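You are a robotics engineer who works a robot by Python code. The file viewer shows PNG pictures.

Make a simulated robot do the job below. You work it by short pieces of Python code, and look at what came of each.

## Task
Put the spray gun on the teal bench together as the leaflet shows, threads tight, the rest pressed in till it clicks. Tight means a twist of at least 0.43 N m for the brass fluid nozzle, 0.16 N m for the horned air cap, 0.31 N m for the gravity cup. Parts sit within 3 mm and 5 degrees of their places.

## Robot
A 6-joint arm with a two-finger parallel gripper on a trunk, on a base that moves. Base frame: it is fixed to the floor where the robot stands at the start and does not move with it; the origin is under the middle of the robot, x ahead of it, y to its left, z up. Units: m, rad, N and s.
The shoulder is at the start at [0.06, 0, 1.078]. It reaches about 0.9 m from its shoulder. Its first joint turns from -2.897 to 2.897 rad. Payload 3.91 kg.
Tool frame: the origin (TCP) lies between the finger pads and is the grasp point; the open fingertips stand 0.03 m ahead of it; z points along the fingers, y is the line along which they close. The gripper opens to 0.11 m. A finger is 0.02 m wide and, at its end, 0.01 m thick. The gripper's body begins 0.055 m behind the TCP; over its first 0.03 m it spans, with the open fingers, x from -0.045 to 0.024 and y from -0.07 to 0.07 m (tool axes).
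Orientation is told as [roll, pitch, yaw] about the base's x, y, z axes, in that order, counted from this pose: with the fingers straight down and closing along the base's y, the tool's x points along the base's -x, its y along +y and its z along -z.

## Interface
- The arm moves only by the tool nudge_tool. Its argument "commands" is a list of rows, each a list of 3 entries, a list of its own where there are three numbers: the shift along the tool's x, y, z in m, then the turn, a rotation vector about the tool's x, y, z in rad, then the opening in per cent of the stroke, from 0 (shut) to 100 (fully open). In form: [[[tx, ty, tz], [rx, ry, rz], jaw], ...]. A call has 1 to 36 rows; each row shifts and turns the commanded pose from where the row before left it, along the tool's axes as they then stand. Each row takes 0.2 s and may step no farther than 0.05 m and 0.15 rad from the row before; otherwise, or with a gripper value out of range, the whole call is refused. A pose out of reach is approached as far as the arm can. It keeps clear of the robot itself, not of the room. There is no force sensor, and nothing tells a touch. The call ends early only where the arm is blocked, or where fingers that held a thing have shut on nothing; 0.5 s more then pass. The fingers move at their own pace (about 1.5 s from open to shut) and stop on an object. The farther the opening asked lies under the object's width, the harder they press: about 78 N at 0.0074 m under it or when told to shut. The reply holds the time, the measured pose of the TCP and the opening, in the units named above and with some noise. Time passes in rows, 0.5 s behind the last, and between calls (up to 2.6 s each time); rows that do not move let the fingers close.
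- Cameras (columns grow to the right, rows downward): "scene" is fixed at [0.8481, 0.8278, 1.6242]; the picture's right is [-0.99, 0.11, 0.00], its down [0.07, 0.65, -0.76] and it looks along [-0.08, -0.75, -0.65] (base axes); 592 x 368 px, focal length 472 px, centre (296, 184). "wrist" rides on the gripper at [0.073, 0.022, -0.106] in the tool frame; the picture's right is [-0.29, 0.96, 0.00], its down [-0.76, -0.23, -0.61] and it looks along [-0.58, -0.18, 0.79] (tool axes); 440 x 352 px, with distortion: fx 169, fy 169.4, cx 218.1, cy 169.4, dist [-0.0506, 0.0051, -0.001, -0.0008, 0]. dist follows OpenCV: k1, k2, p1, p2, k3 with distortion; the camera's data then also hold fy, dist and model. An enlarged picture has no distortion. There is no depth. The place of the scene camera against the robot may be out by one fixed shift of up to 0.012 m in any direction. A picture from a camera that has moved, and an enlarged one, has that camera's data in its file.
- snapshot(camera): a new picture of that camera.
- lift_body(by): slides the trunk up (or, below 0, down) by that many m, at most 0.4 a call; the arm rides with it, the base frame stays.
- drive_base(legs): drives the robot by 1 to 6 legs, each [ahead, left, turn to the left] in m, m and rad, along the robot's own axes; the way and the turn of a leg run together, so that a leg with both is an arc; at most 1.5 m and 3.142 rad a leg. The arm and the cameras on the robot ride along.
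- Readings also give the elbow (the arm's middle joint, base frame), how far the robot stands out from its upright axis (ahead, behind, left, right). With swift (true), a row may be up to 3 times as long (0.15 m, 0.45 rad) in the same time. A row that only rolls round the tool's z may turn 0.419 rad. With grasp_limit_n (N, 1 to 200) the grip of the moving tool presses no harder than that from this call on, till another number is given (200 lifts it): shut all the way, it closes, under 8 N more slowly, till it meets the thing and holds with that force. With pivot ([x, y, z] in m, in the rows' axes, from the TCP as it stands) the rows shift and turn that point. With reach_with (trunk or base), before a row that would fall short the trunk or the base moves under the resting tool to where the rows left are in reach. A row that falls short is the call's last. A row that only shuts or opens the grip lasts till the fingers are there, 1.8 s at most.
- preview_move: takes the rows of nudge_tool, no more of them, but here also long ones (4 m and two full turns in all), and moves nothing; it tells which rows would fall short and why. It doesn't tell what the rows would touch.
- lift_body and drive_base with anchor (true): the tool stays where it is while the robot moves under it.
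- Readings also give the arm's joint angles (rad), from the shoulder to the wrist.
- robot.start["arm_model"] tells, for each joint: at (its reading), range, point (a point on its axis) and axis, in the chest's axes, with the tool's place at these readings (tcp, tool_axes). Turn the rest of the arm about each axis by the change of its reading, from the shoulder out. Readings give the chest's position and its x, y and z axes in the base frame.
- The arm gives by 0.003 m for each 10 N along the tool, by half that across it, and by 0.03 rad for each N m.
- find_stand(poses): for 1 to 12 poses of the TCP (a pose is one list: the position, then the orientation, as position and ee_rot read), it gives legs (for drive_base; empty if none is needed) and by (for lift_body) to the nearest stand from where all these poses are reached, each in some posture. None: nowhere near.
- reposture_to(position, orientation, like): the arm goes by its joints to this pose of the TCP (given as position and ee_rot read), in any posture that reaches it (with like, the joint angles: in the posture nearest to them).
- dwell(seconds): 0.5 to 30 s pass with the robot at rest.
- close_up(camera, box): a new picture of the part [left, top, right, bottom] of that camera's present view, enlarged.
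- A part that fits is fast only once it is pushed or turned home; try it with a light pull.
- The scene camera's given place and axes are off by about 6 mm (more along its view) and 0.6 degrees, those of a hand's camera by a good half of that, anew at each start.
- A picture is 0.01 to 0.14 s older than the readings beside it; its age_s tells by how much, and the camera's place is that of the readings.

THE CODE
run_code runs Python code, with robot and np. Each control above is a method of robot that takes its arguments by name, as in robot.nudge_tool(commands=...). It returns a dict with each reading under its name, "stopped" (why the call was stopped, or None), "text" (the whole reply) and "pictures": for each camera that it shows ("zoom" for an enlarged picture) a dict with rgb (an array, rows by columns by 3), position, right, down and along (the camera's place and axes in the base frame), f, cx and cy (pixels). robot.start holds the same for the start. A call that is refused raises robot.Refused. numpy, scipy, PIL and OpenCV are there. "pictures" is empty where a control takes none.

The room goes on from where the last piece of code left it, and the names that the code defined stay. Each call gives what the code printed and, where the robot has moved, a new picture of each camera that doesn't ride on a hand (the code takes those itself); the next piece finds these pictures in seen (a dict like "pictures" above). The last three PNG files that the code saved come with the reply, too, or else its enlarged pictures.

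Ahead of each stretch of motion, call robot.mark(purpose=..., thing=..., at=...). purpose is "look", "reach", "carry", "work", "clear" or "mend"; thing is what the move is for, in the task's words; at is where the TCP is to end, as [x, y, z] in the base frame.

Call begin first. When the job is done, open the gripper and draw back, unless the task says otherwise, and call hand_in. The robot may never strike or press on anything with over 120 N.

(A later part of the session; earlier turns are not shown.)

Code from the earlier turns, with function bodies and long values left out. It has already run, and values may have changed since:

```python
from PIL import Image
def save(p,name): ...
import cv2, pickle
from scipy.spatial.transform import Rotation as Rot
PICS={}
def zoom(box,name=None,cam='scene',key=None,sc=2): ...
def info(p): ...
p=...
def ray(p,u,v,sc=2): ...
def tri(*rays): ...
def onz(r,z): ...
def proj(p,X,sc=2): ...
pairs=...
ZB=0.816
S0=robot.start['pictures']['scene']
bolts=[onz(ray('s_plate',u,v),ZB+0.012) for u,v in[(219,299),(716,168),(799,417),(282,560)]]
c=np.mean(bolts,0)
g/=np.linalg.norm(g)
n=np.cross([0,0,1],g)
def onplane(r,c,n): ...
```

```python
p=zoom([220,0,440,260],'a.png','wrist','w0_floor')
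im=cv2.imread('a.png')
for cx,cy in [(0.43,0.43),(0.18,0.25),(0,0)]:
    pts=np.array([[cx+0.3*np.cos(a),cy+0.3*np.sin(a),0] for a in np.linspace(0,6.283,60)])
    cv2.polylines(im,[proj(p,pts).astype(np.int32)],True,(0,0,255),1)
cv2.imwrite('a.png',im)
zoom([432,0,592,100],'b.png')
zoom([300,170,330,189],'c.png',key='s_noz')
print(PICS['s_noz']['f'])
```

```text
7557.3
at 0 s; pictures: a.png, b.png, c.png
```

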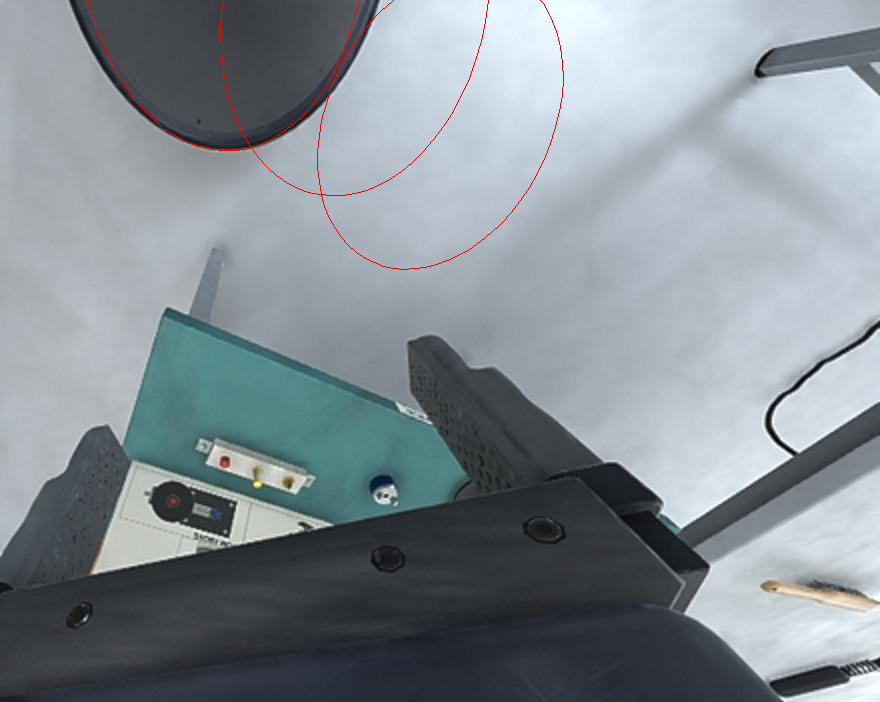

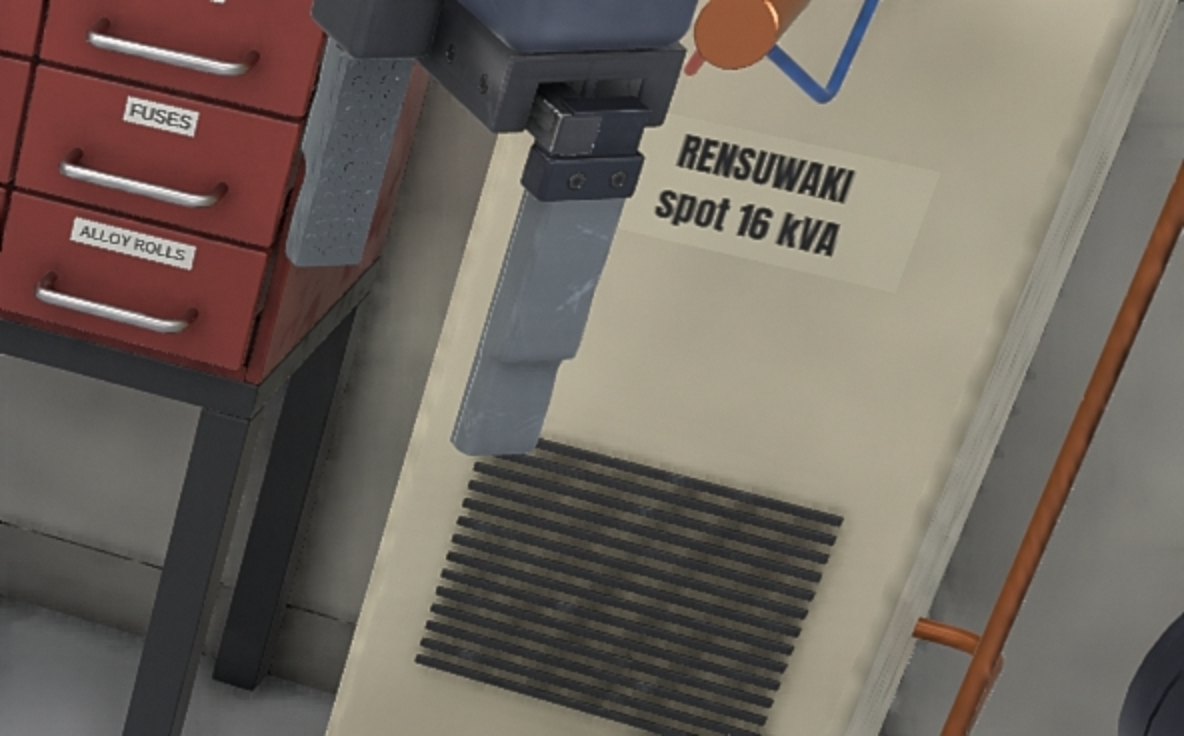

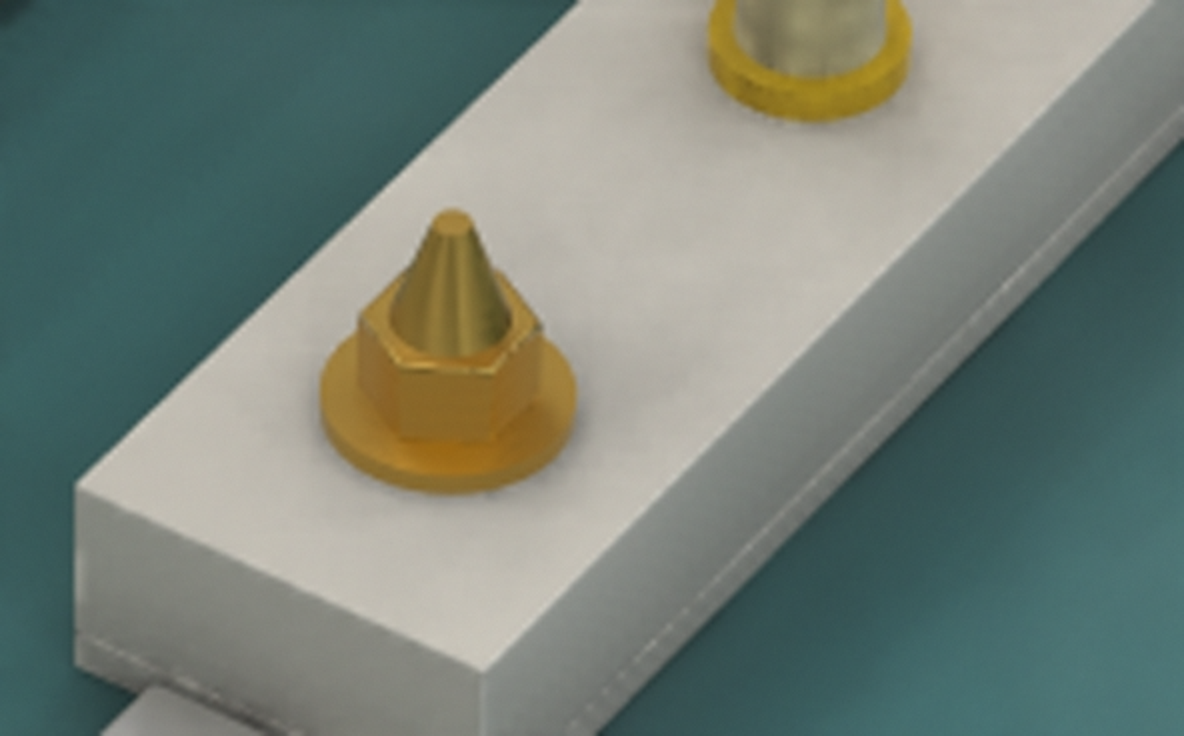

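```python
zoom([460,5,559,66],key='s_fing0')
r=robot.snapshot(camera='wrist'); print(r.keys(), r['text'], r['pictures']['wrist']['position'])
PICS['w0_full']=r['pictures']['wrist']
hx=[onz(ray('s_noz',u,v),0.845) for u,v in [(358,320),(400,368),(495,372),(543,327)]]
for a,b in [(0,3),(1,2),(0,1),(2,3)]:
    d=hx[b]-hx[a]; print(np.linalg.norm(d),np.degrees(np.arctan2(d[1],d[0])))
AM=robot.start['arm_model']; Q0=np.array(AM['at']); RNG=np.array(AM['range'])
R0=np.diag([-1.,1,-1])
def R_of(rpy): return Rot.from_euler('xyz',rpy).as_matrix()@R0
def rpy_of(R): return Rot.from_matrix(R@R0.T).as_euler('xyz')
def rv(v): return Rot.from_rotvec(v).as_matrix()
def fk(q,chest=None):
    R=np.eye(3);t=np.zeros(3)
    for i in range(7):
        a=np.array(AM['axis'][i]); 
        if np.linalg.norm(a)<.5: continue
        a/=np.linalg.norm(a); P=np.array(AM['point'][i]); Ri=rv(a*(q[i]-Q0[i]))
        t=t+R@(P-Ri@P); R=R@Ri
    p=R@np.array(AM['tcp'])+t; Rt=R@np.array(AM['tool_axes']).T
    if chest is not None: p=chest[1]@p+chest[0]; Rt=chest[1]@Rt
    return p,Rt
from scipy.optimize import least_squares
def ik(p,R,q0,chest):
    idx=[0,1,3,4,5,6]
    def f(x):
        q=np.zeros(7);q[idx]=x; pp,RR=fk(q,chest)
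        return np.r_[pp-p,0.3*Rot.from_matrix(RR@R.T).as_rotvec()]
    s=least_squares(f,np.array(q0)[idx]); q=np.zeros(7);q[idx]=s.x
    return q,np.linalg.norm(s.fun)
def down(yaw): return R_of([0,0,yaw])
G=g.copy(); G[2]=0; G/=np.linalg.norm(G)
def horiz(roll,G_=None):
    z=-(G if G_ is None else G_); x=np.array([0,0,1.]); x=x-z*(x@z); x/=np.linalg.norm(x); y=np.cross(z,x)
    return np.c_[x,y,z]@rv([0,0,roll])
ch=(np.array([0.432,0.434,1.078]),rv([0,0,-0.695]))
q=Q0.copy()
print(fk(q,ch))
for nme,p,R in [('noz',[0.7125,-0.096,0.868],down(-0.1)),('nozup',[0.7125,-0.096,0.95],down(-0.1)),('pre',[0.78,0.07,0.963],horiz(np.pi)),('gun',[0.835,0.086,0.963],horiz(np.pi)),('cap',[0.782,0.048,0.85],down(0)),('filt',[0.677,-0.137,0.88],down(0)),('inlet',[0.898,0.102,1.05],down(0)),('cup',[1.09,0.315,0.93],down(0)),('cupup',[1.09,0.315,1.0],down(0)),('cupover',[0.898,0.102,1.19],down(0)),('lid',[0.853,0.215,0.86],down(0)),('plug',[0.641,-0.177,0.868],down(0)),('plugover',[0.898,0.102,1.24],down(0))]:
    qq,e=ik(np.array(p),R,Q0,ch); print(nme,qq,round(e,4))
Image.new('RGB',(8,8)).save('a.png')
```

```text
dict_keys(['stopped', 'text', 'taken', 'pictures']) taken [ 0.2931 -0.0424  1.3285]
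0.014839317560356167 170.43946522782437
0.007594611348353824 170.07316738583515
0.00679137273679735 112.34705834810003
0.006867375708622278 -131.7192720976538
(array([0.6703, 0.1495, 1.2235]), array([[-0.7681,  0.6404,  0.0003],
       [ 0.6404,  0.7681,  0.0001],
       [-0.0002,  0.0003, -1.    ]]))
noz [ 0.4302  1.0104  0.      1.1974 -0.0004  0.9337 -1.0247] 0.0
nozup [ 0.4302  0.8721  0.      1.173  -0.0004  1.0963 -1.0248] 0.0
pre [ 0.607   1.0414  0.      1.7387 -1.5516 -1.5632  0.3615] 0.0
gun [ 0.4608  1.0441  0.      1.7273 -1.4152 -1.5104  0.3655] 0.0
cap [ 0.1566  0.8953  0.      1.5353 -0.0006  0.711  -0.8509] 0.0
filt [ 0.5178  1.0412  0.      1.0857 -0.0004  1.0146 -1.2124] 0.0
inlet [-0.0856  0.6637  0.      1.2084 -0.0003  1.2695 -0.6091] 0.0
cup [-0.5645  1.093   0.      0.8079 -0.0002  1.2409 -0.1302] 0.0
cupup [-0.5645  1.0127  0.      0.7436 -0.0002  1.3855 -0.1302] 0.0
cupover [-0.0857  0.5827  0.      0.9097 -0.0003  1.6492 -0.6091] 0.0
lid [-0.2469  0.8017  0.      1.7029 -0.0006  0.6371 -0.4474] 0.0
plug [ 0.5981  1.126   0.      0.9494 -0.0004  1.066  -1.2927] 0.0
plugover [-0.0858  0.5935  0.      0.7445 -0.0003  1.8036 -0.6092] 0.0
at 0 s; pictures: a.png
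```

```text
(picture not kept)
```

```python
th=-0.695
V=np.array([[np.sin(th)/th,-(1-np.cos(th))/th],[(1-np.cos(th))/th,np.sin(th)/th]])
al=np.linalg.solve(V,[0.432,0.434]); print(al)
robot.mark(purpose='reach',thing='brass fluid nozzle',at=[0.670,0.150,1.223])
r=robot.drive_base(legs=[[float(al[0]),float(al[1]),th]])
print(r['text']); LAST=r
p=robot.snapshot(camera='wrist')['pictures']['wrist']; PICS['w1_full']=p; info(p)
Image.fromarray(p['rgb']).resize((880,704),Image.BICUBIC).save('a.png')
```

```text
[0.2637 0.5665]
t: 3.6
position: [0.6723, 0.1374, 1.224]
ee_rot: [0.001, 0.0, -0.723]
finger_gap: 0.11
joint angles: [0.211, 0.014, 0.0, 1.508, 0.0, 1.618, -0.211]
elbow: [0.4726, 0.4086, 1.4436]
trunk travel left (down, up): [-0.518, 0.072]
robot x, y, heading: [0.4437, 0.4291, -0.726]
stands out: [0.411, 0.296, 0.296, 0.296]
chest position: [0.4418, 0.4281, 1.0789]
chest axes: [[0.7498, -0.6617, -0.0001], [0.6617, 0.7498, -0.0001], [0.0002, 0.0, 1.0]]
{'position': array([0.6335, 0.2013, 1.3278]), 'right': array([ 0.8512,  0.5248, -0.0018]), 'down': array([ 0.4182, -0.6761,  0.6067]), 'along': array([ 0.3172, -0.5172, -0.795 ]), 'f': 169.0, 'cx': 218.1, 'cy': 169.4, 'fy': 169.4, 'dist': array([-0.0506,  0.0051, -0.001 , -0.0008,  0.    ]), 'model': 'radial', 'age_s': 0.112} (352, 440, 3)
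at 4 s; pictures: scene, a.png
```

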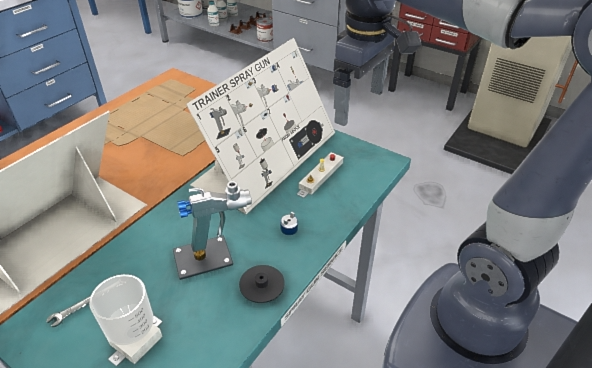

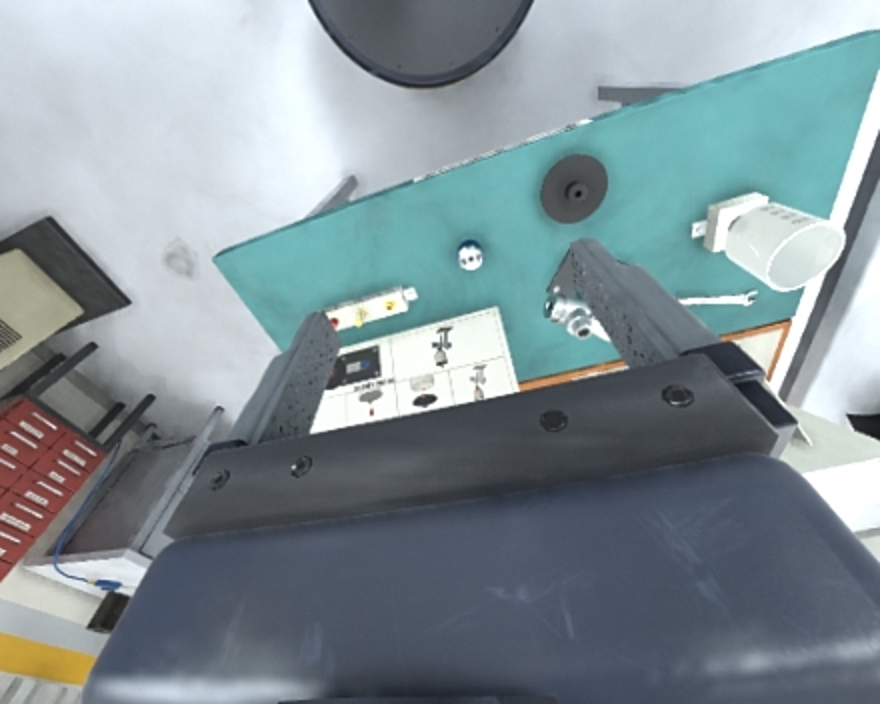

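```python
LOG=[robot.start,r]
def wz(X,name=None,key=None,w=73,full=None):
    # enlarged wrist picture round the world point X
    f=robot.snapshot(camera='wrist')['pictures']['wrist']
    d=np.asarray(X)-f['position']; x=d@f['right']/(d@f['along']); y=d@f['down']/(d@f['along'])
    r2=x*x+y*y; k=f['dist']; s=1+k[0]*r2+k[1]*r2*r2
    u=f['cx']+f['f']*x*s; v=f['cy']+f['fy']*y*s; h=w*0.8
    u=np.clip(u,w/2,440-w/2); v=np.clip(v,h/2,352-h/2)
    p=zoom([u-w/2,v-h/2,u+w/2,v+h/2],name,'wrist',key); p['li']=len(LOG)-1; return p
def sz(X,name=None,key=None,w=99):
    u,v=proj(S0,X,1); h=w*368/592
    u=np.clip(u,w/2,592-w/2); v=np.clip(v,h/2,368-h/2)
    p=zoom([u-w/2,v-h/2,u+w/2,v+h/2],name,'scene',key); p['li']=len(LOG)-1; return p
wz([0.88,0.098,0.98],'a.png','w1_gun',60);wz([0.69,-0.12,0.84],'b.png','w1_block');wz([0.782,0.048,0.84],'c.png','w1_cap')
```

```text
at 4 s; pictures: a.png, b.png, c.png
```

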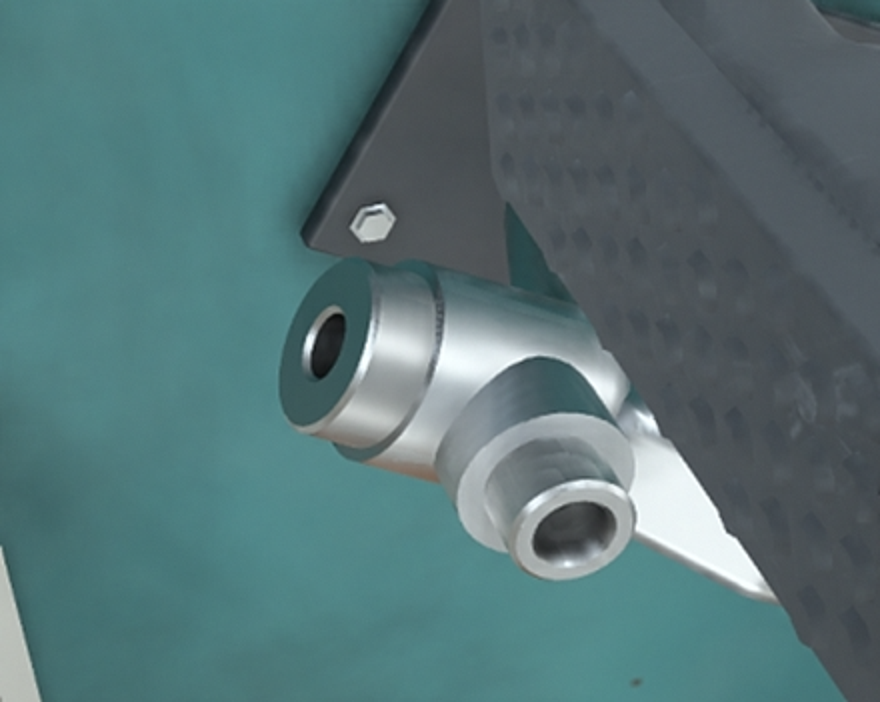

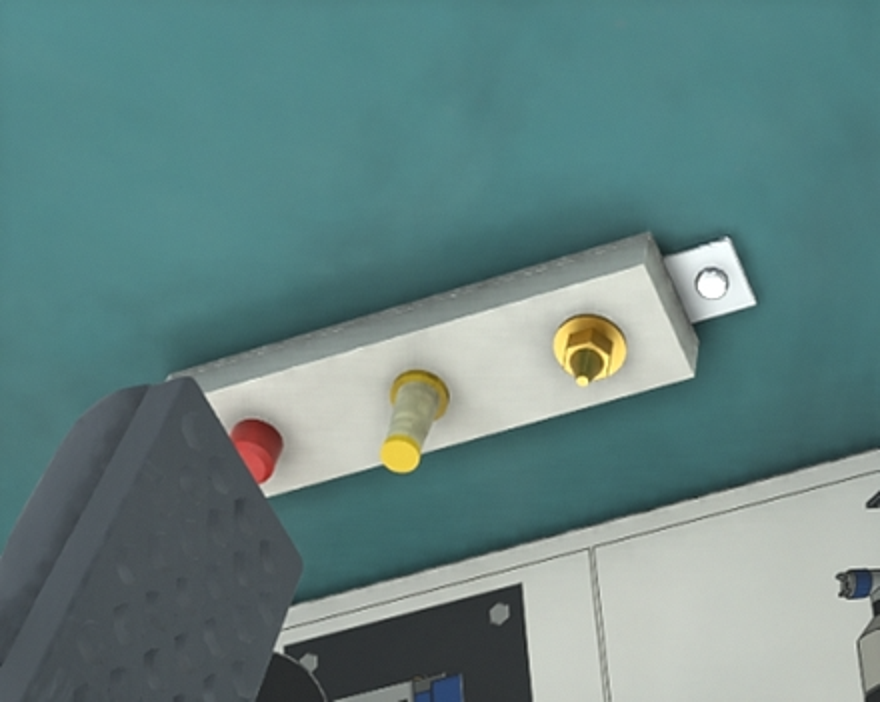

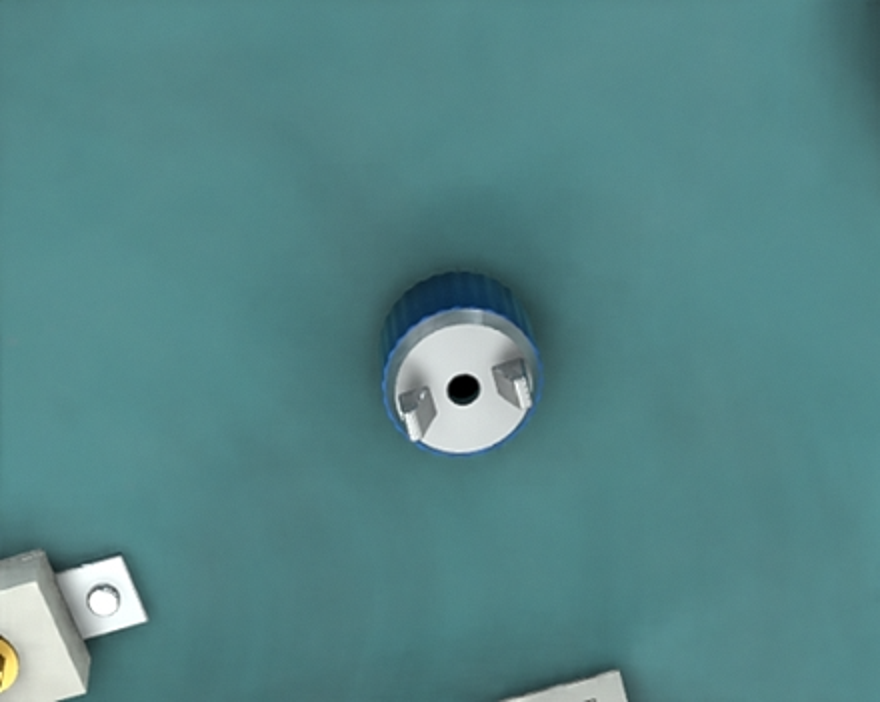

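```python
wz([0.853,0.215,0.83],'a.png','w1_lid');zoom([340,85,430,157],'b.png','wrist','w1_cup');zoom([280,0,490,130],'c.png',key='s_grip1');sz([0.672,0.137,1.21],key='s_fing1',w=120)
```

```text
at 4 s; pictures: a.png, b.png, c.png
```

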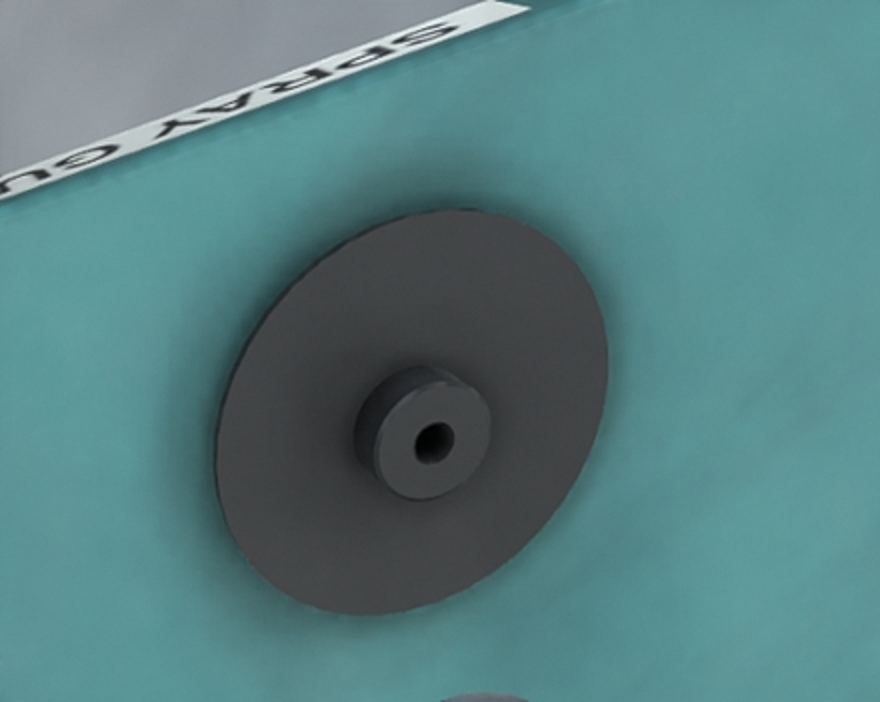

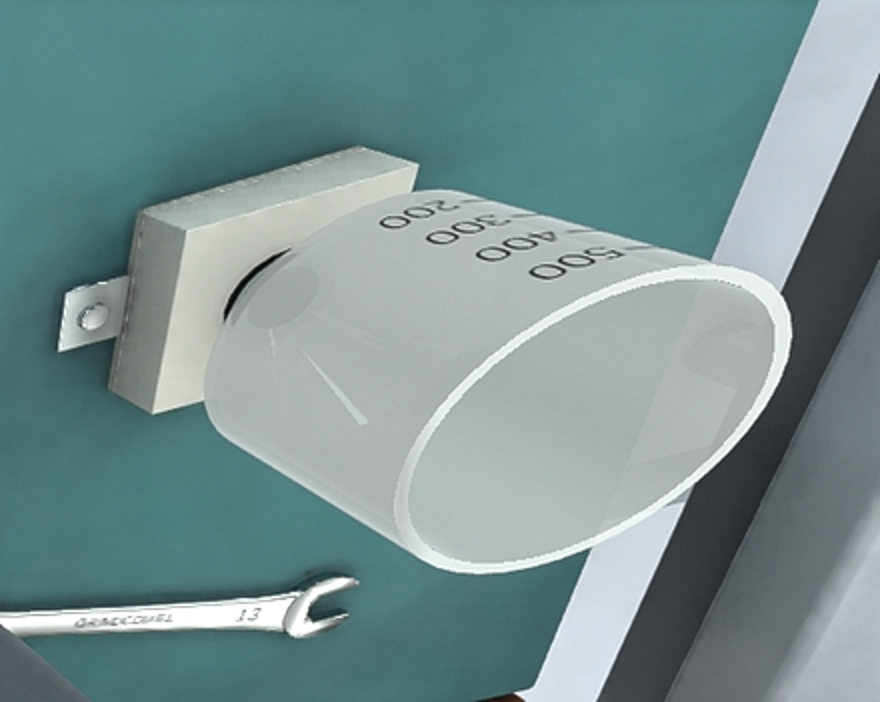

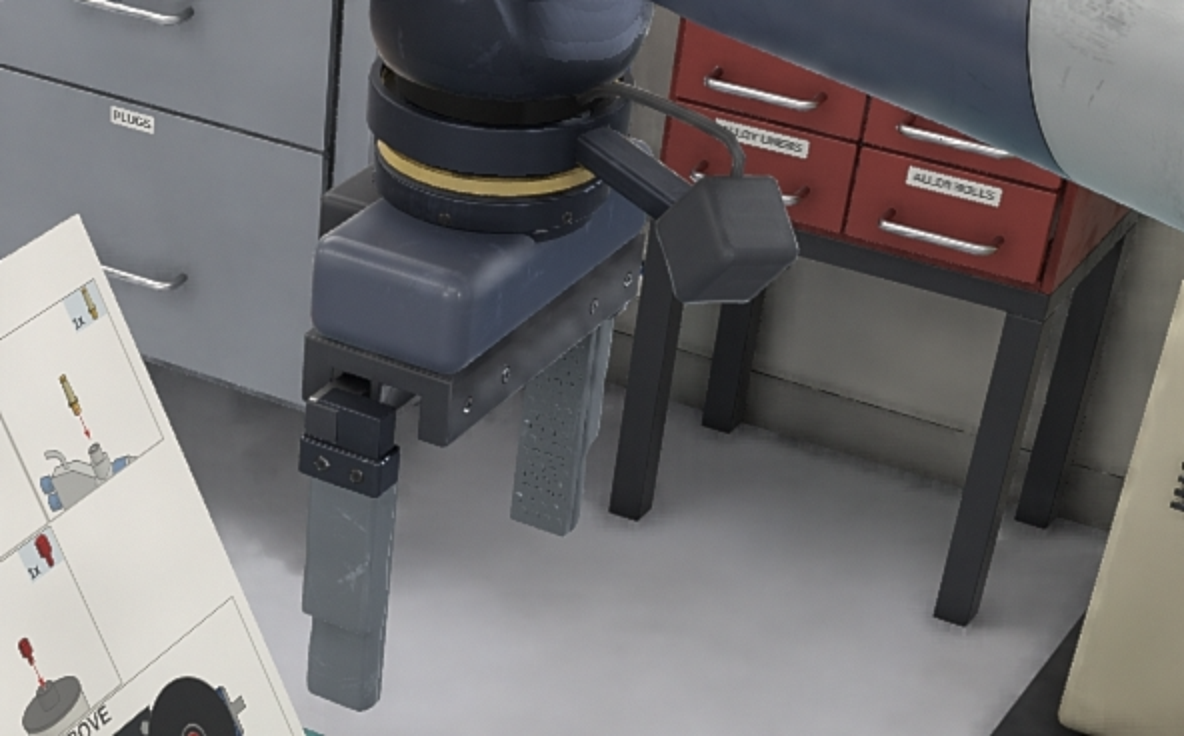

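```python
for k in PICS:
    if k.startswith('w0'): PICS[k]['li']=0
    if k.startswith('w1'): PICS[k]['li']=1
OBS=[]
for k,(a,u,v,b,u2,v2) in pairs.items(): OBS+= [(k,a,u,v),(k,b,u2,v2)]
OBS+=[('noz_tip','w1_block',583,381),('filt_top','w1_block',400,455),('blk1','w1_block',645,263),('blk2','w1_block',694,377),('blk1b','w1_block',651,232),('bolt','w1_block',711,285),('tab','w1_block',728,237),('tab2','w1_block',757,303),
('caphole','w1_cap',463.5,389),('inlet','w1_gun',573.5,533),('inlet','s_gun',768,151),('pb2','w1_gun',374,226),('pb2','s_plate',716,167),('lidhole','w1_lid',434,442.5),('lidhole','s_lid',592,272),
('cb1','w1_cup',186,229),('cb1','s_cup',811,449),('cb2','w1_cup',419,164),('cb2','s_cup',601,655),('cb2b','w1_cup',359,146),('cb2b','s_cup',625,708),('cb1b','w1_cup',139,211),('cb1b','s_cup',830,501),('ctab','w1_cup',66,291),('ctab','s_cup',829,397)]
def camR(p): 
    M=np.c_[p['right'],p['down'],p['along']]; U,_,Vt=np.linalg.svd(M); return U@Vt
# camera-in-tool as the robot reports it
for i,k in [(0,'w0_full'),(1,'w1_full')]:
    Rt=R_of(LOG[i]['ee_rot']); print(Rt.T@(PICS[k]['position']-np.array(LOG[i]['position'])),Rot.from_matrix(Rt.T@camR(PICS[k])).as_rotvec())
def cor(p,w,s,st):
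    q=dict(p); R=camR(p); o=np.array(p['position'])
    if p['cam']=='scene': o=o+s[:3]; R=R@rv(s[3:])
    else:
        o=o+R@w[:3]; R=R@rv(w[3:])
        if st is not None: o=o+st[:3]; R=rv(st[3:])@R
    q['position']=o; q['right'],q['down'],q['along']=R.T; return q
CAL={}
def ba(extra=None,verbose=True):
    names=sorted({o[0] for o in OBS if sum(1 for x in OBS if x[0]==o[0])>1})
    obs=[o for o in OBS if o[0] in names]
    stops=sorted({PICS[o[1]]['li'] for o in obs if PICS[o[1]]['cam']=='wrist'})
    X0=[tri(*[ray(o[1],o[2],o[3]) for o in obs if o[0]==n])[0] for n in names]
    x0=np.r_[np.zeros(12+6*len(stops)),np.ravel(X0)]
    def unpack(x): return x[:6],x[6:12],dict(zip(stops,x[12:12+6*len(stops)].reshape(-1,6))),dict(zip(names,x[12+6*len(stops):].reshape(-1,3)))
    def f(x):
        w,s,st,P=unpack(x); res=[]; C={}
        for n,k,u,v in obs:
            if k not in C: C[k]=cor(PICS[k],w,s,st.get(PICS[k].get('li')))
            res.append((proj(C[k],P[n])-[u,v])/1.2)
        res+= [w[:3]/0.002,w[3:]/0.004,s[:3]/0.008,s[3:]/0.007]
        for v in st.values(): res+=[v[:3]/0.0005,v[3:]/0.0012]
        zs=[P[n][2] for n in('blk1','blk2','blk3','blk4')]; res.append((zs-np.mean(zs))/0.0002)
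        zs=[P[n][2] for n in('blk1b','cb1b','cb2b')]; res.append((zs-np.mean(zs))/0.0004)
        if extra: res+=extra(w,s,st,P)
        return np.concatenate(res)
    S=least_squares(f,x0,x_scale=0.001); w,s,st,P=unpack(S.x)
    sd=np.sqrt(np.diag(np.linalg.inv(S.jac.T@S.jac))); _,_,_,SD=unpack(sd)
    CAL.update(w=w,s=s,st=st,P=P)
    if verbose:
        print('cost',2*S.cost,len(S.fun)-len(x0),'w',w,sd[:6],'s',s)
        for n in names: print(n,P[n],SD[n])
        rr=S.fun[:2*len(obs)].reshape(-1,2)
        for o,e in zip(obs,rr):
            if np.abs(e).max()>2: print('big',o,e)
        print(st)
def C(k): return cor(PICS[k],CAL['w'],CAL['s'],CAL['st'].get(PICS[k].get('li')))
ba()
a=onz(ray(S0,246,214,1),ZB); b=onplane(ray(S0,187,105,1),a,np.array([0.64,0.769,0])); print(a,b,b-a)
print(onplane(ray(C('w1_gun'),325,343),CAL['P']['inlet'],np.cross([0,0,1],G)))
```

```text
[ 0.0726  0.0223 -0.1049] [-0.4503 -0.6061  1.7905]
[ 0.0714  0.0223 -0.1038] [-0.4462 -0.6074  1.79  ]
cost 34.13838787624765 45 w [-0.0016 -0.0014 -0.0007  0.0036 -0.0066  0.0023] [0.0016 0.0019 0.0019 0.0028 0.0022 0.0027] s [ 0.0034 -0.0095  0.0052 -0.0099 -0.0059 -0.0043]
blk1 [ 0.7218 -0.0733  0.8219] [0.0015 0.0016 0.0035]
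blk1b [ 0.7218 -0.0729  0.8031] [0.0015 0.0016 0.0035]
blk2 [ 0.7521 -0.0988  0.8221] [0.0015 0.0016 0.0035]
blk3 [ 0.6486 -0.2204  0.822 ] [0.0016 0.0016 0.0035]
blk4 [ 0.6185 -0.1946  0.822 ] [0.0016 0.0015 0.0035]
bolt [ 0.7448 -0.0768  0.8079] [0.0015 0.0016 0.0036]
caphole [0.7897 0.042  0.8324] [0.0016 0.0018 0.0035]
cb1 [1.0605 0.301  0.828 ] [0.0027 0.0028 0.0035]
cb1b [1.0605 0.3009 0.8032] [0.0027 0.0029 0.0035]
cb2 [1.1055 0.3538 0.8285] [0.003  0.0031 0.0034]
cb2b [1.1055 0.3539 0.803 ] [0.003  0.0031 0.0035]
ctab [1.0639 0.2699 0.8043] [0.0027 0.0027 0.0036]
filt_top [ 0.6852 -0.1468  0.8552] [0.0015 0.0015 0.0033]
inlet [0.9084 0.0893 0.9967] [0.0019 0.0018 0.003 ]
lidhole [0.8621 0.202  0.8321] [0.002  0.0022 0.0034]
noz_tip [ 0.7209 -0.1049  0.8424] [0.0015 0.0016 0.0034]
pb2 [0.9531 0.0671 0.8136] [0.0021 0.002  0.0037]
plug_top [ 0.6494 -0.1887  0.8352] [0.0015 0.0015 0.0034]
tab [ 0.7418 -0.062   0.8049] [0.0016 0.0016 0.0036]
tab2 [ 0.7598 -0.0768  0.8051] [0.0016 0.0016 0.0036]
{0: array([ 0.0001, -0.0002, -0.0001, -0.0006,  0.0003, -0.0002]), 1: array([-0.0001,  0.0002,  0.    ,  0.0003, -0.0002, -0.0003])}
[ 0.8804 -0.007   0.816 ] [ 0.9901 -0.0983  1.0752] [ 0.1097 -0.0913  0.2592]
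[0.8757 0.081  0.952 ]
at 4 s; pictures: none, as the robot has not moved
```

```python
CMD=dict(p=np.array(LAST['position']),R=R_of([0,0,-0.7231]),jaw=100.)
def ease(n,a=0.3):
    t=(np.arange(n)+0.5)/n; v=np.minimum(1,np.minimum(t,1-t)/a); s=np.cumsum(v); return s/s[-1]
def bez(P,t):
    P=[np.asarray(p,float) for p in P]
    while len(P)>1: P=[(1-t)*a+t*b for a,b in zip(P[:-1],P[1:])]
    return P[0]
def seg(p,R=None,jaw=None,via=(),v=0.04,w=0.13,start=None,Rf=None,nmin=1,jr=(0,1),rr=(0,1),a=0.3):
    p0,Ra,j0=start if start else (CMD['p'],CMD['R'],CMD['jaw'])
    R=Ra if R is None else R; jaw=j0 if jaw is None else jaw
    ts=np.linspace(0,1,200); pts=np.array([bez([p0,*via,p],t) for t in ts]); L=np.r_[0,np.cumsum(np.linalg.norm(np.diff(pts,axis=0),axis=1))]
    d=Rot.from_matrix(Ra.T@R).as_rotvec()
    for n in range(nmin,200):
        out=[]
        for s in ease(n,a):
            t=np.interp(s*L[-1],L,ts) if L[-1]>1e-9 else s
            sr=np.clip((s-rr[0])/(rr[1]-rr[0]),0,1)
            out.append((bez([p0,*via,p],t),Rf(sr) if Rf else Ra@rv(d*sr),j0+(jaw-j0)*np.clip((s-jr[0])/(jr[1]-jr[0]),0,1)))
        prev=[(p0,Ra,j0)]+out[:-1]
        if max(np.linalg.norm(a_[0]-b[0]) for a_,b in zip(prev,out))<=v and max(Rot.from_matrix(a_[1].T@b[1]).magnitude() for a_,b in zip(prev,out))<=w: return out
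def rows_of(path):
    p,R=CMD['p'],CMD['R']; rows=[]
    for p1,R1,j in path:
        t=R.T@(p1-p); r=Rot.from_matrix(R.T@R1).as_rotvec()
        rows.append([[round(float(x),7) for x in t],[round(float(x),7) for x in r],float(j)]); p,R=p1,R1
    return rows
def chest():
    return np.mean([l['chest position'] for l in LOG[1:]],0),np.array(LOG[-1]['chest axes'])
def go(path,quiet=False,**kw):
    global LAST
    r=robot.nudge_tool(commands=rows_of(path),**kw); LAST=r
    CMD.update(p=np.array(path[-1][0]),R=path[-1][1],jaw=path[-1][2])
    r['cmd']=dict(CMD); r['cam']={k:v for k,v in robot.snapshot(camera='wrist')['pictures']['wrist'].items()}; LOG.append(r)
    Rm=R_of(r['ee_rot']); e=CMD['R'].T@(np.array(r['position'])-CMD['p']); er=Rot.from_matrix(CMD['R'].T@Rm).as_rotvec()
    r['e']=e; r['er']=er
    print('t',r['t'],'stop',r['stopped'],'pos',r['position'],'err_tool mm',np.round(e*1e3,1),'rot mrad',np.round(er*1e3,1),'gap',r['finger_gap'],'q',r['joint angles'],'trunk',r['trunk travel left (down, up)'])
    if r['stopped']: print(r['text'])
    return r
def check(path):
    q=np.array(LOG[-1]['joint angles']); ch=chest(); out=[]
    for p,R,j in path:
        q,e=ik(p,R,q,ch); out.append(np.r_[q,e])
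    out=np.array(out); print(len(path),'rows; qmin',out.min(0),'\n qmax',out.max(0),'\n end',out[-1]); return out
print(fk(LAST['joint angles'],chest()))
YN=np.radians(-9.7)
tgt=np.array([0.721,-0.105,0.905])
path=seg(tgt,down(YN),32,via=[[0.721,-0.105,1.04]],v=0.045,rr=(0,0.85),jr=(0,0.8))
check(path); print(robot.preview_move(commands=rows_of(path))['text'])
robot.mark(purpose='reach',thing='brass fluid nozzle',at=tgt.tolist())
go(path)
wz([0.721,-0.105,0.835],'a.png','w2_noz',73);wz([0.70,-0.13,0.83],'b.png','w2_block',170);sz([0.715,-0.11,0.86],'c.png','s_fing2')
```

```text
(array([0.7594, 0.6205, 1.2249]), array([[-0.7497, -0.6618,  0.0013],
       [-0.6618,  0.7497,  0.0011],
       [-0.0018,  0.    , -1.    ]]))
14 rows; qmin [ 1.7853  0.2064  0.      0.8121 -0.0001  1.1963 -1.0132  0.    ] 
 qmax [ 1.9058  1.1315  0.      1.3207 -0.0001  1.614  -0.3469  0.    ] 
 end [ 1.9058  1.1315  0.      0.8133 -0.0001  1.1963 -1.0132  0.    ]
every row is in reach
t 7.4 stop None pos [0.7217, -0.1043, 0.9062] err_tool mm [-0.6  0.8 -1.2] rot mrad [ 0.   3.  -1.3] gap 0.0355 q [0.403, 0.944, 0.0, 1.187, -0.003, 1.011, -0.955] trunk [-0.518, 0.072]
at 7 s; pictures: scene, a.png, b.png, c.png
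```

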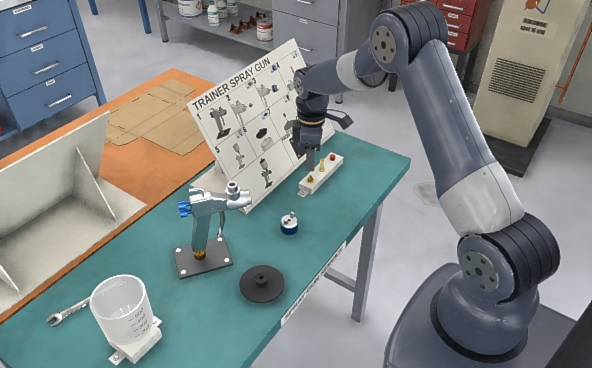

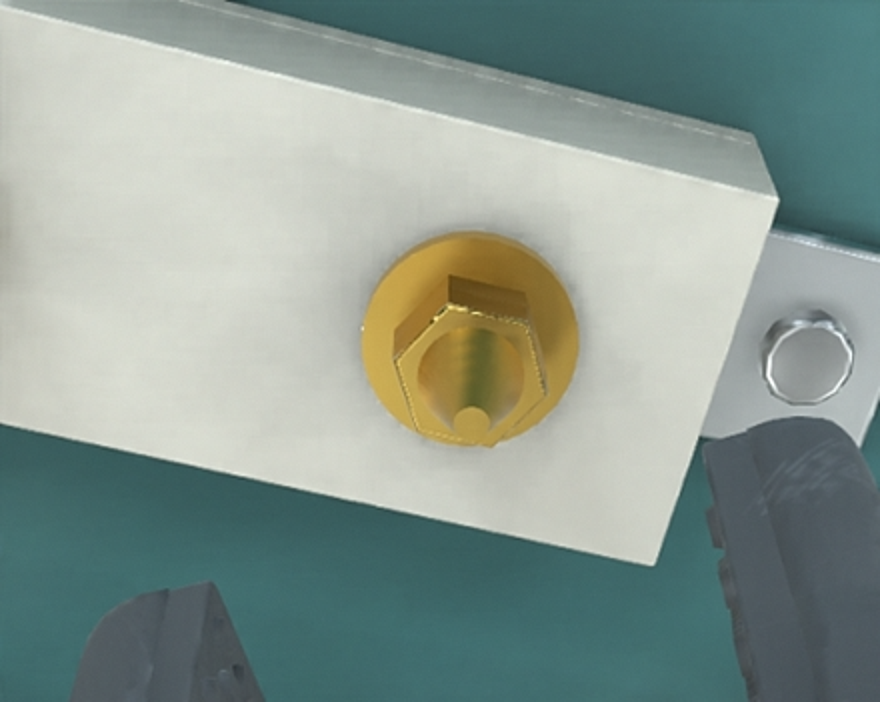

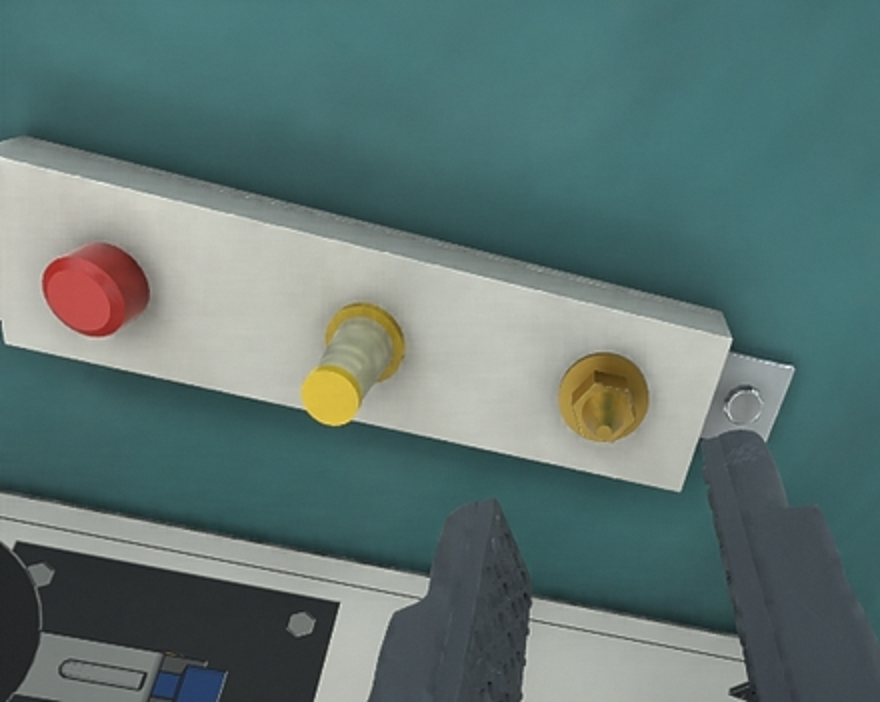

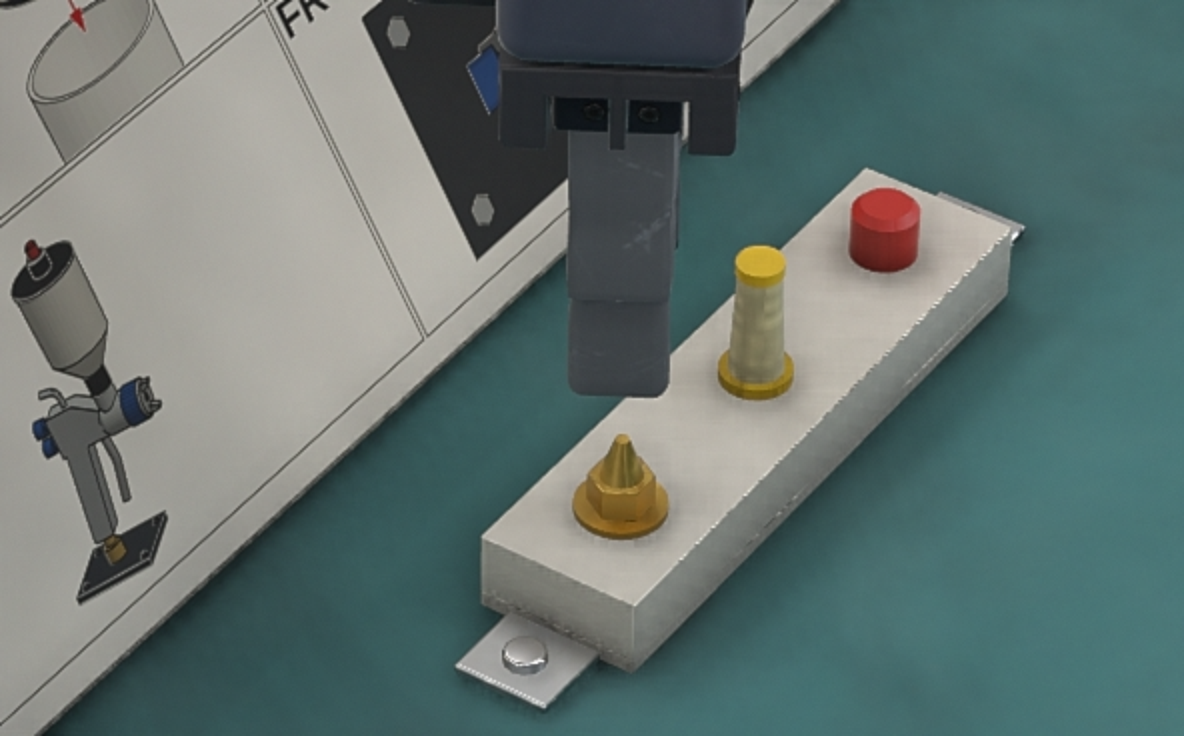

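```python
def chest():
    return np.mean([l['chest position'] for l in LOG[1:]],0),np.array(LOG[-1]['chest axes']).T
print(LAST['text']); print(fk(LAST['joint angles'],chest()))
LOG[0]=dict(LOG[0]); LOG[0]['cam']=PICS['w0_full']; LOG[1]['cam']=PICS['w1_full']
for l in LOG:
    Rt=R_of(l['ee_rot']); pf,Rf=fk(l['joint angles'],(np.array(l['chest position']),np.array(l['chest axes']).T))
    print(Rt.T@(l['cam']['position']-np.array(l['position'])),Rot.from_matrix(Rt.T@camR(l['cam'])).as_rotvec(),'|',Rf.T@(l['cam']['position']-pf),Rot.from_matrix(Rf.T@camR(l['cam'])).as_rotvec())
OBS+=[('noz_tip','w2_noz',471,424),('blk1','w2_noz',778.5,199),('blk2','w2_noz',654.5,566),('blk1b','w2_noz',753,133),('bolt','w2_noz',810,364),
('filt_top','w2_block',329,398),('plug_top','w2_block',78,300),('blk3','w2_block',5,343),('tab','w2_block',795,366)]
ba()
wz([0.721,-0.105,0.878],'a.png','w2_fing',73)
def show(k,name,pts=(),crop=None,mag=1,sc=2):
    im=cv2.resize(PICS[k]['rgb'][...,::-1].astype(np.uint8),None,fx=sc*mag,fy=sc*mag,interpolation=cv2.INTER_CUBIC)
    for q in pts:
        q=np.atleast_2d(q)*mag
        for u,v in q: cv2.circle(im,(int(round((u-.5)*16)),int(round((v-.5)*16))),16,(0,0,255),-1,cv2.LINE_AA,4)
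    if crop: im=im[crop[1]*mag:crop[3]*mag,crop[0]*mag:crop[2]*mag]
    cv2.imwrite(name,im)
def fingpts(l,gap=None):
    gap=l['finger_gap'] if gap is None else gap
    return np.array([[x,s*(gap/2+t),0.03] for x in(-.01,.01) for s in(-1,1) for t in(0,.01)])@R_of(l['ee_rot']).T+l['position']
show('w2_fing','a.png',[proj(C('w2_fing'),fingpts(LOG[2]))])
show('s_fing1','b.png',[proj(C('s_fing1'),fingpts(LOG[1]))])
show('s_fing2','c.png',[proj(C('s_fing2'),fingpts(LOG[2]))])
```

```text
t: 7.4
position: [0.7217, -0.1043, 0.9062]
ee_rot: [0.0, 0.003, -0.168]
finger_gap: 0.0355
joint angles: [0.403, 0.944, 0.0, 1.187, -0.003, 1.011, -0.955]
elbow: [0.6058, 0.1377, 1.3114]
joints allow a turn about the tool's z of: [3.84, -1.92]
trunk travel left (down, up): [-0.518, 0.072]
robot x, y, heading: [0.4435, 0.4291, -0.726]
stands out: [0.618, 0.296, 0.296, 0.296]
chest position: [0.4424, 0.4278, 1.0779]
chest axes: [[0.75, -0.6615, -0.001], [0.6615, 0.75, 0.0001], [0.0007, -0.0007, 1.0]]
(array([ 0.7212, -0.1046,  0.9067]), array([[-0.9858,  0.1682, -0.0029],
       [ 0.1682,  0.9858,  0.0002],
       [ 0.0029, -0.0002, -1.    ]]))
[ 0.0726  0.0223 -0.1049] [-0.4503 -0.6061  1.7905] | [ 0.0718  0.0218 -0.1056] [-0.4498 -0.6058  1.7907]
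[ 0.0714  0.0223 -0.1038] [-0.4462 -0.6074  1.79  ] | [ 0.0715  0.0227 -0.1031] [-0.4456 -0.6054  1.7907]
[ 0.0717  0.0206 -0.1052] [-0.4495 -0.6059  1.7915] | [ 0.0716  0.0209 -0.1052] [-0.4498 -0.6054  1.7907]
cost 40.78523993415045 63 w [-0.0013 -0.0018 -0.0011  0.0013 -0.0069  0.0015] [0.0014 0.0016 0.0018 0.0017 0.0015 0.0025] s [ 0.0021 -0.0097  0.0041 -0.0086 -0.0074 -0.0041]
blk1 [ 0.7224 -0.0733  0.8234] [0.0013 0.0014 0.0022]
blk1b [ 0.7222 -0.0732  0.8043] [0.0013 0.0014 0.0022]
blk2 [ 0.7526 -0.0988  0.8236] [0.0013 0.0013 0.0022]
blk3 [ 0.6493 -0.2203  0.8234] [0.0014 0.0014 0.0022]
blk4 [ 0.6192 -0.1946  0.8234] [0.0014 0.0014 0.0022]
bolt [ 0.7453 -0.0767  0.8097] [0.0013 0.0014 0.0022]
caphole [0.7899 0.042  0.8338] [0.0014 0.0014 0.0022]
cb1 [1.06   0.3006 0.8292] [0.0022 0.0015 0.0023]
cb1b [1.0601 0.3005 0.8044] [0.0022 0.0015 0.0022]
cb2 [1.105  0.3534 0.8296] [0.0023 0.0016 0.0023]
cb2b [1.1049 0.3535 0.8041] [0.0023 0.0016 0.0022]
ctab [1.0635 0.2695 0.8055] [0.0021 0.0015 0.0023]
filt_top [ 0.6857 -0.1468  0.8566] [0.0013 0.0014 0.0022]
inlet [0.9083 0.0896 0.9979] [0.0016 0.0014 0.0022]
lidhole [0.8621 0.2018 0.8334] [0.0017 0.0014 0.0023]
noz_tip [ 0.7213 -0.1049  0.8437] [0.0013 0.0013 0.0022]
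pb2 [0.9531 0.067  0.8152] [0.0016 0.0014 0.0023]
plug_top [ 0.6501 -0.1889  0.8366] [0.0014 0.0014 0.0022]
tab [ 0.7422 -0.062   0.8065] [0.0014 0.0014 0.0022]
tab2 [ 0.7602 -0.0768  0.8066] [0.0014 0.0014 0.0022]
{0: array([ 0.0002, -0.0002,  0.    , -0.0008,  0.    ,  0.    ]), 1: array([ 0.    ,  0.0002,  0.0001,  0.0004, -0.0005, -0.0002]), 2: array([-0.0002,  0.    , -0.0001, -0.0001,  0.0003, -0.0003])}
at 7 s; pictures: a.png, b.png, c.png
```

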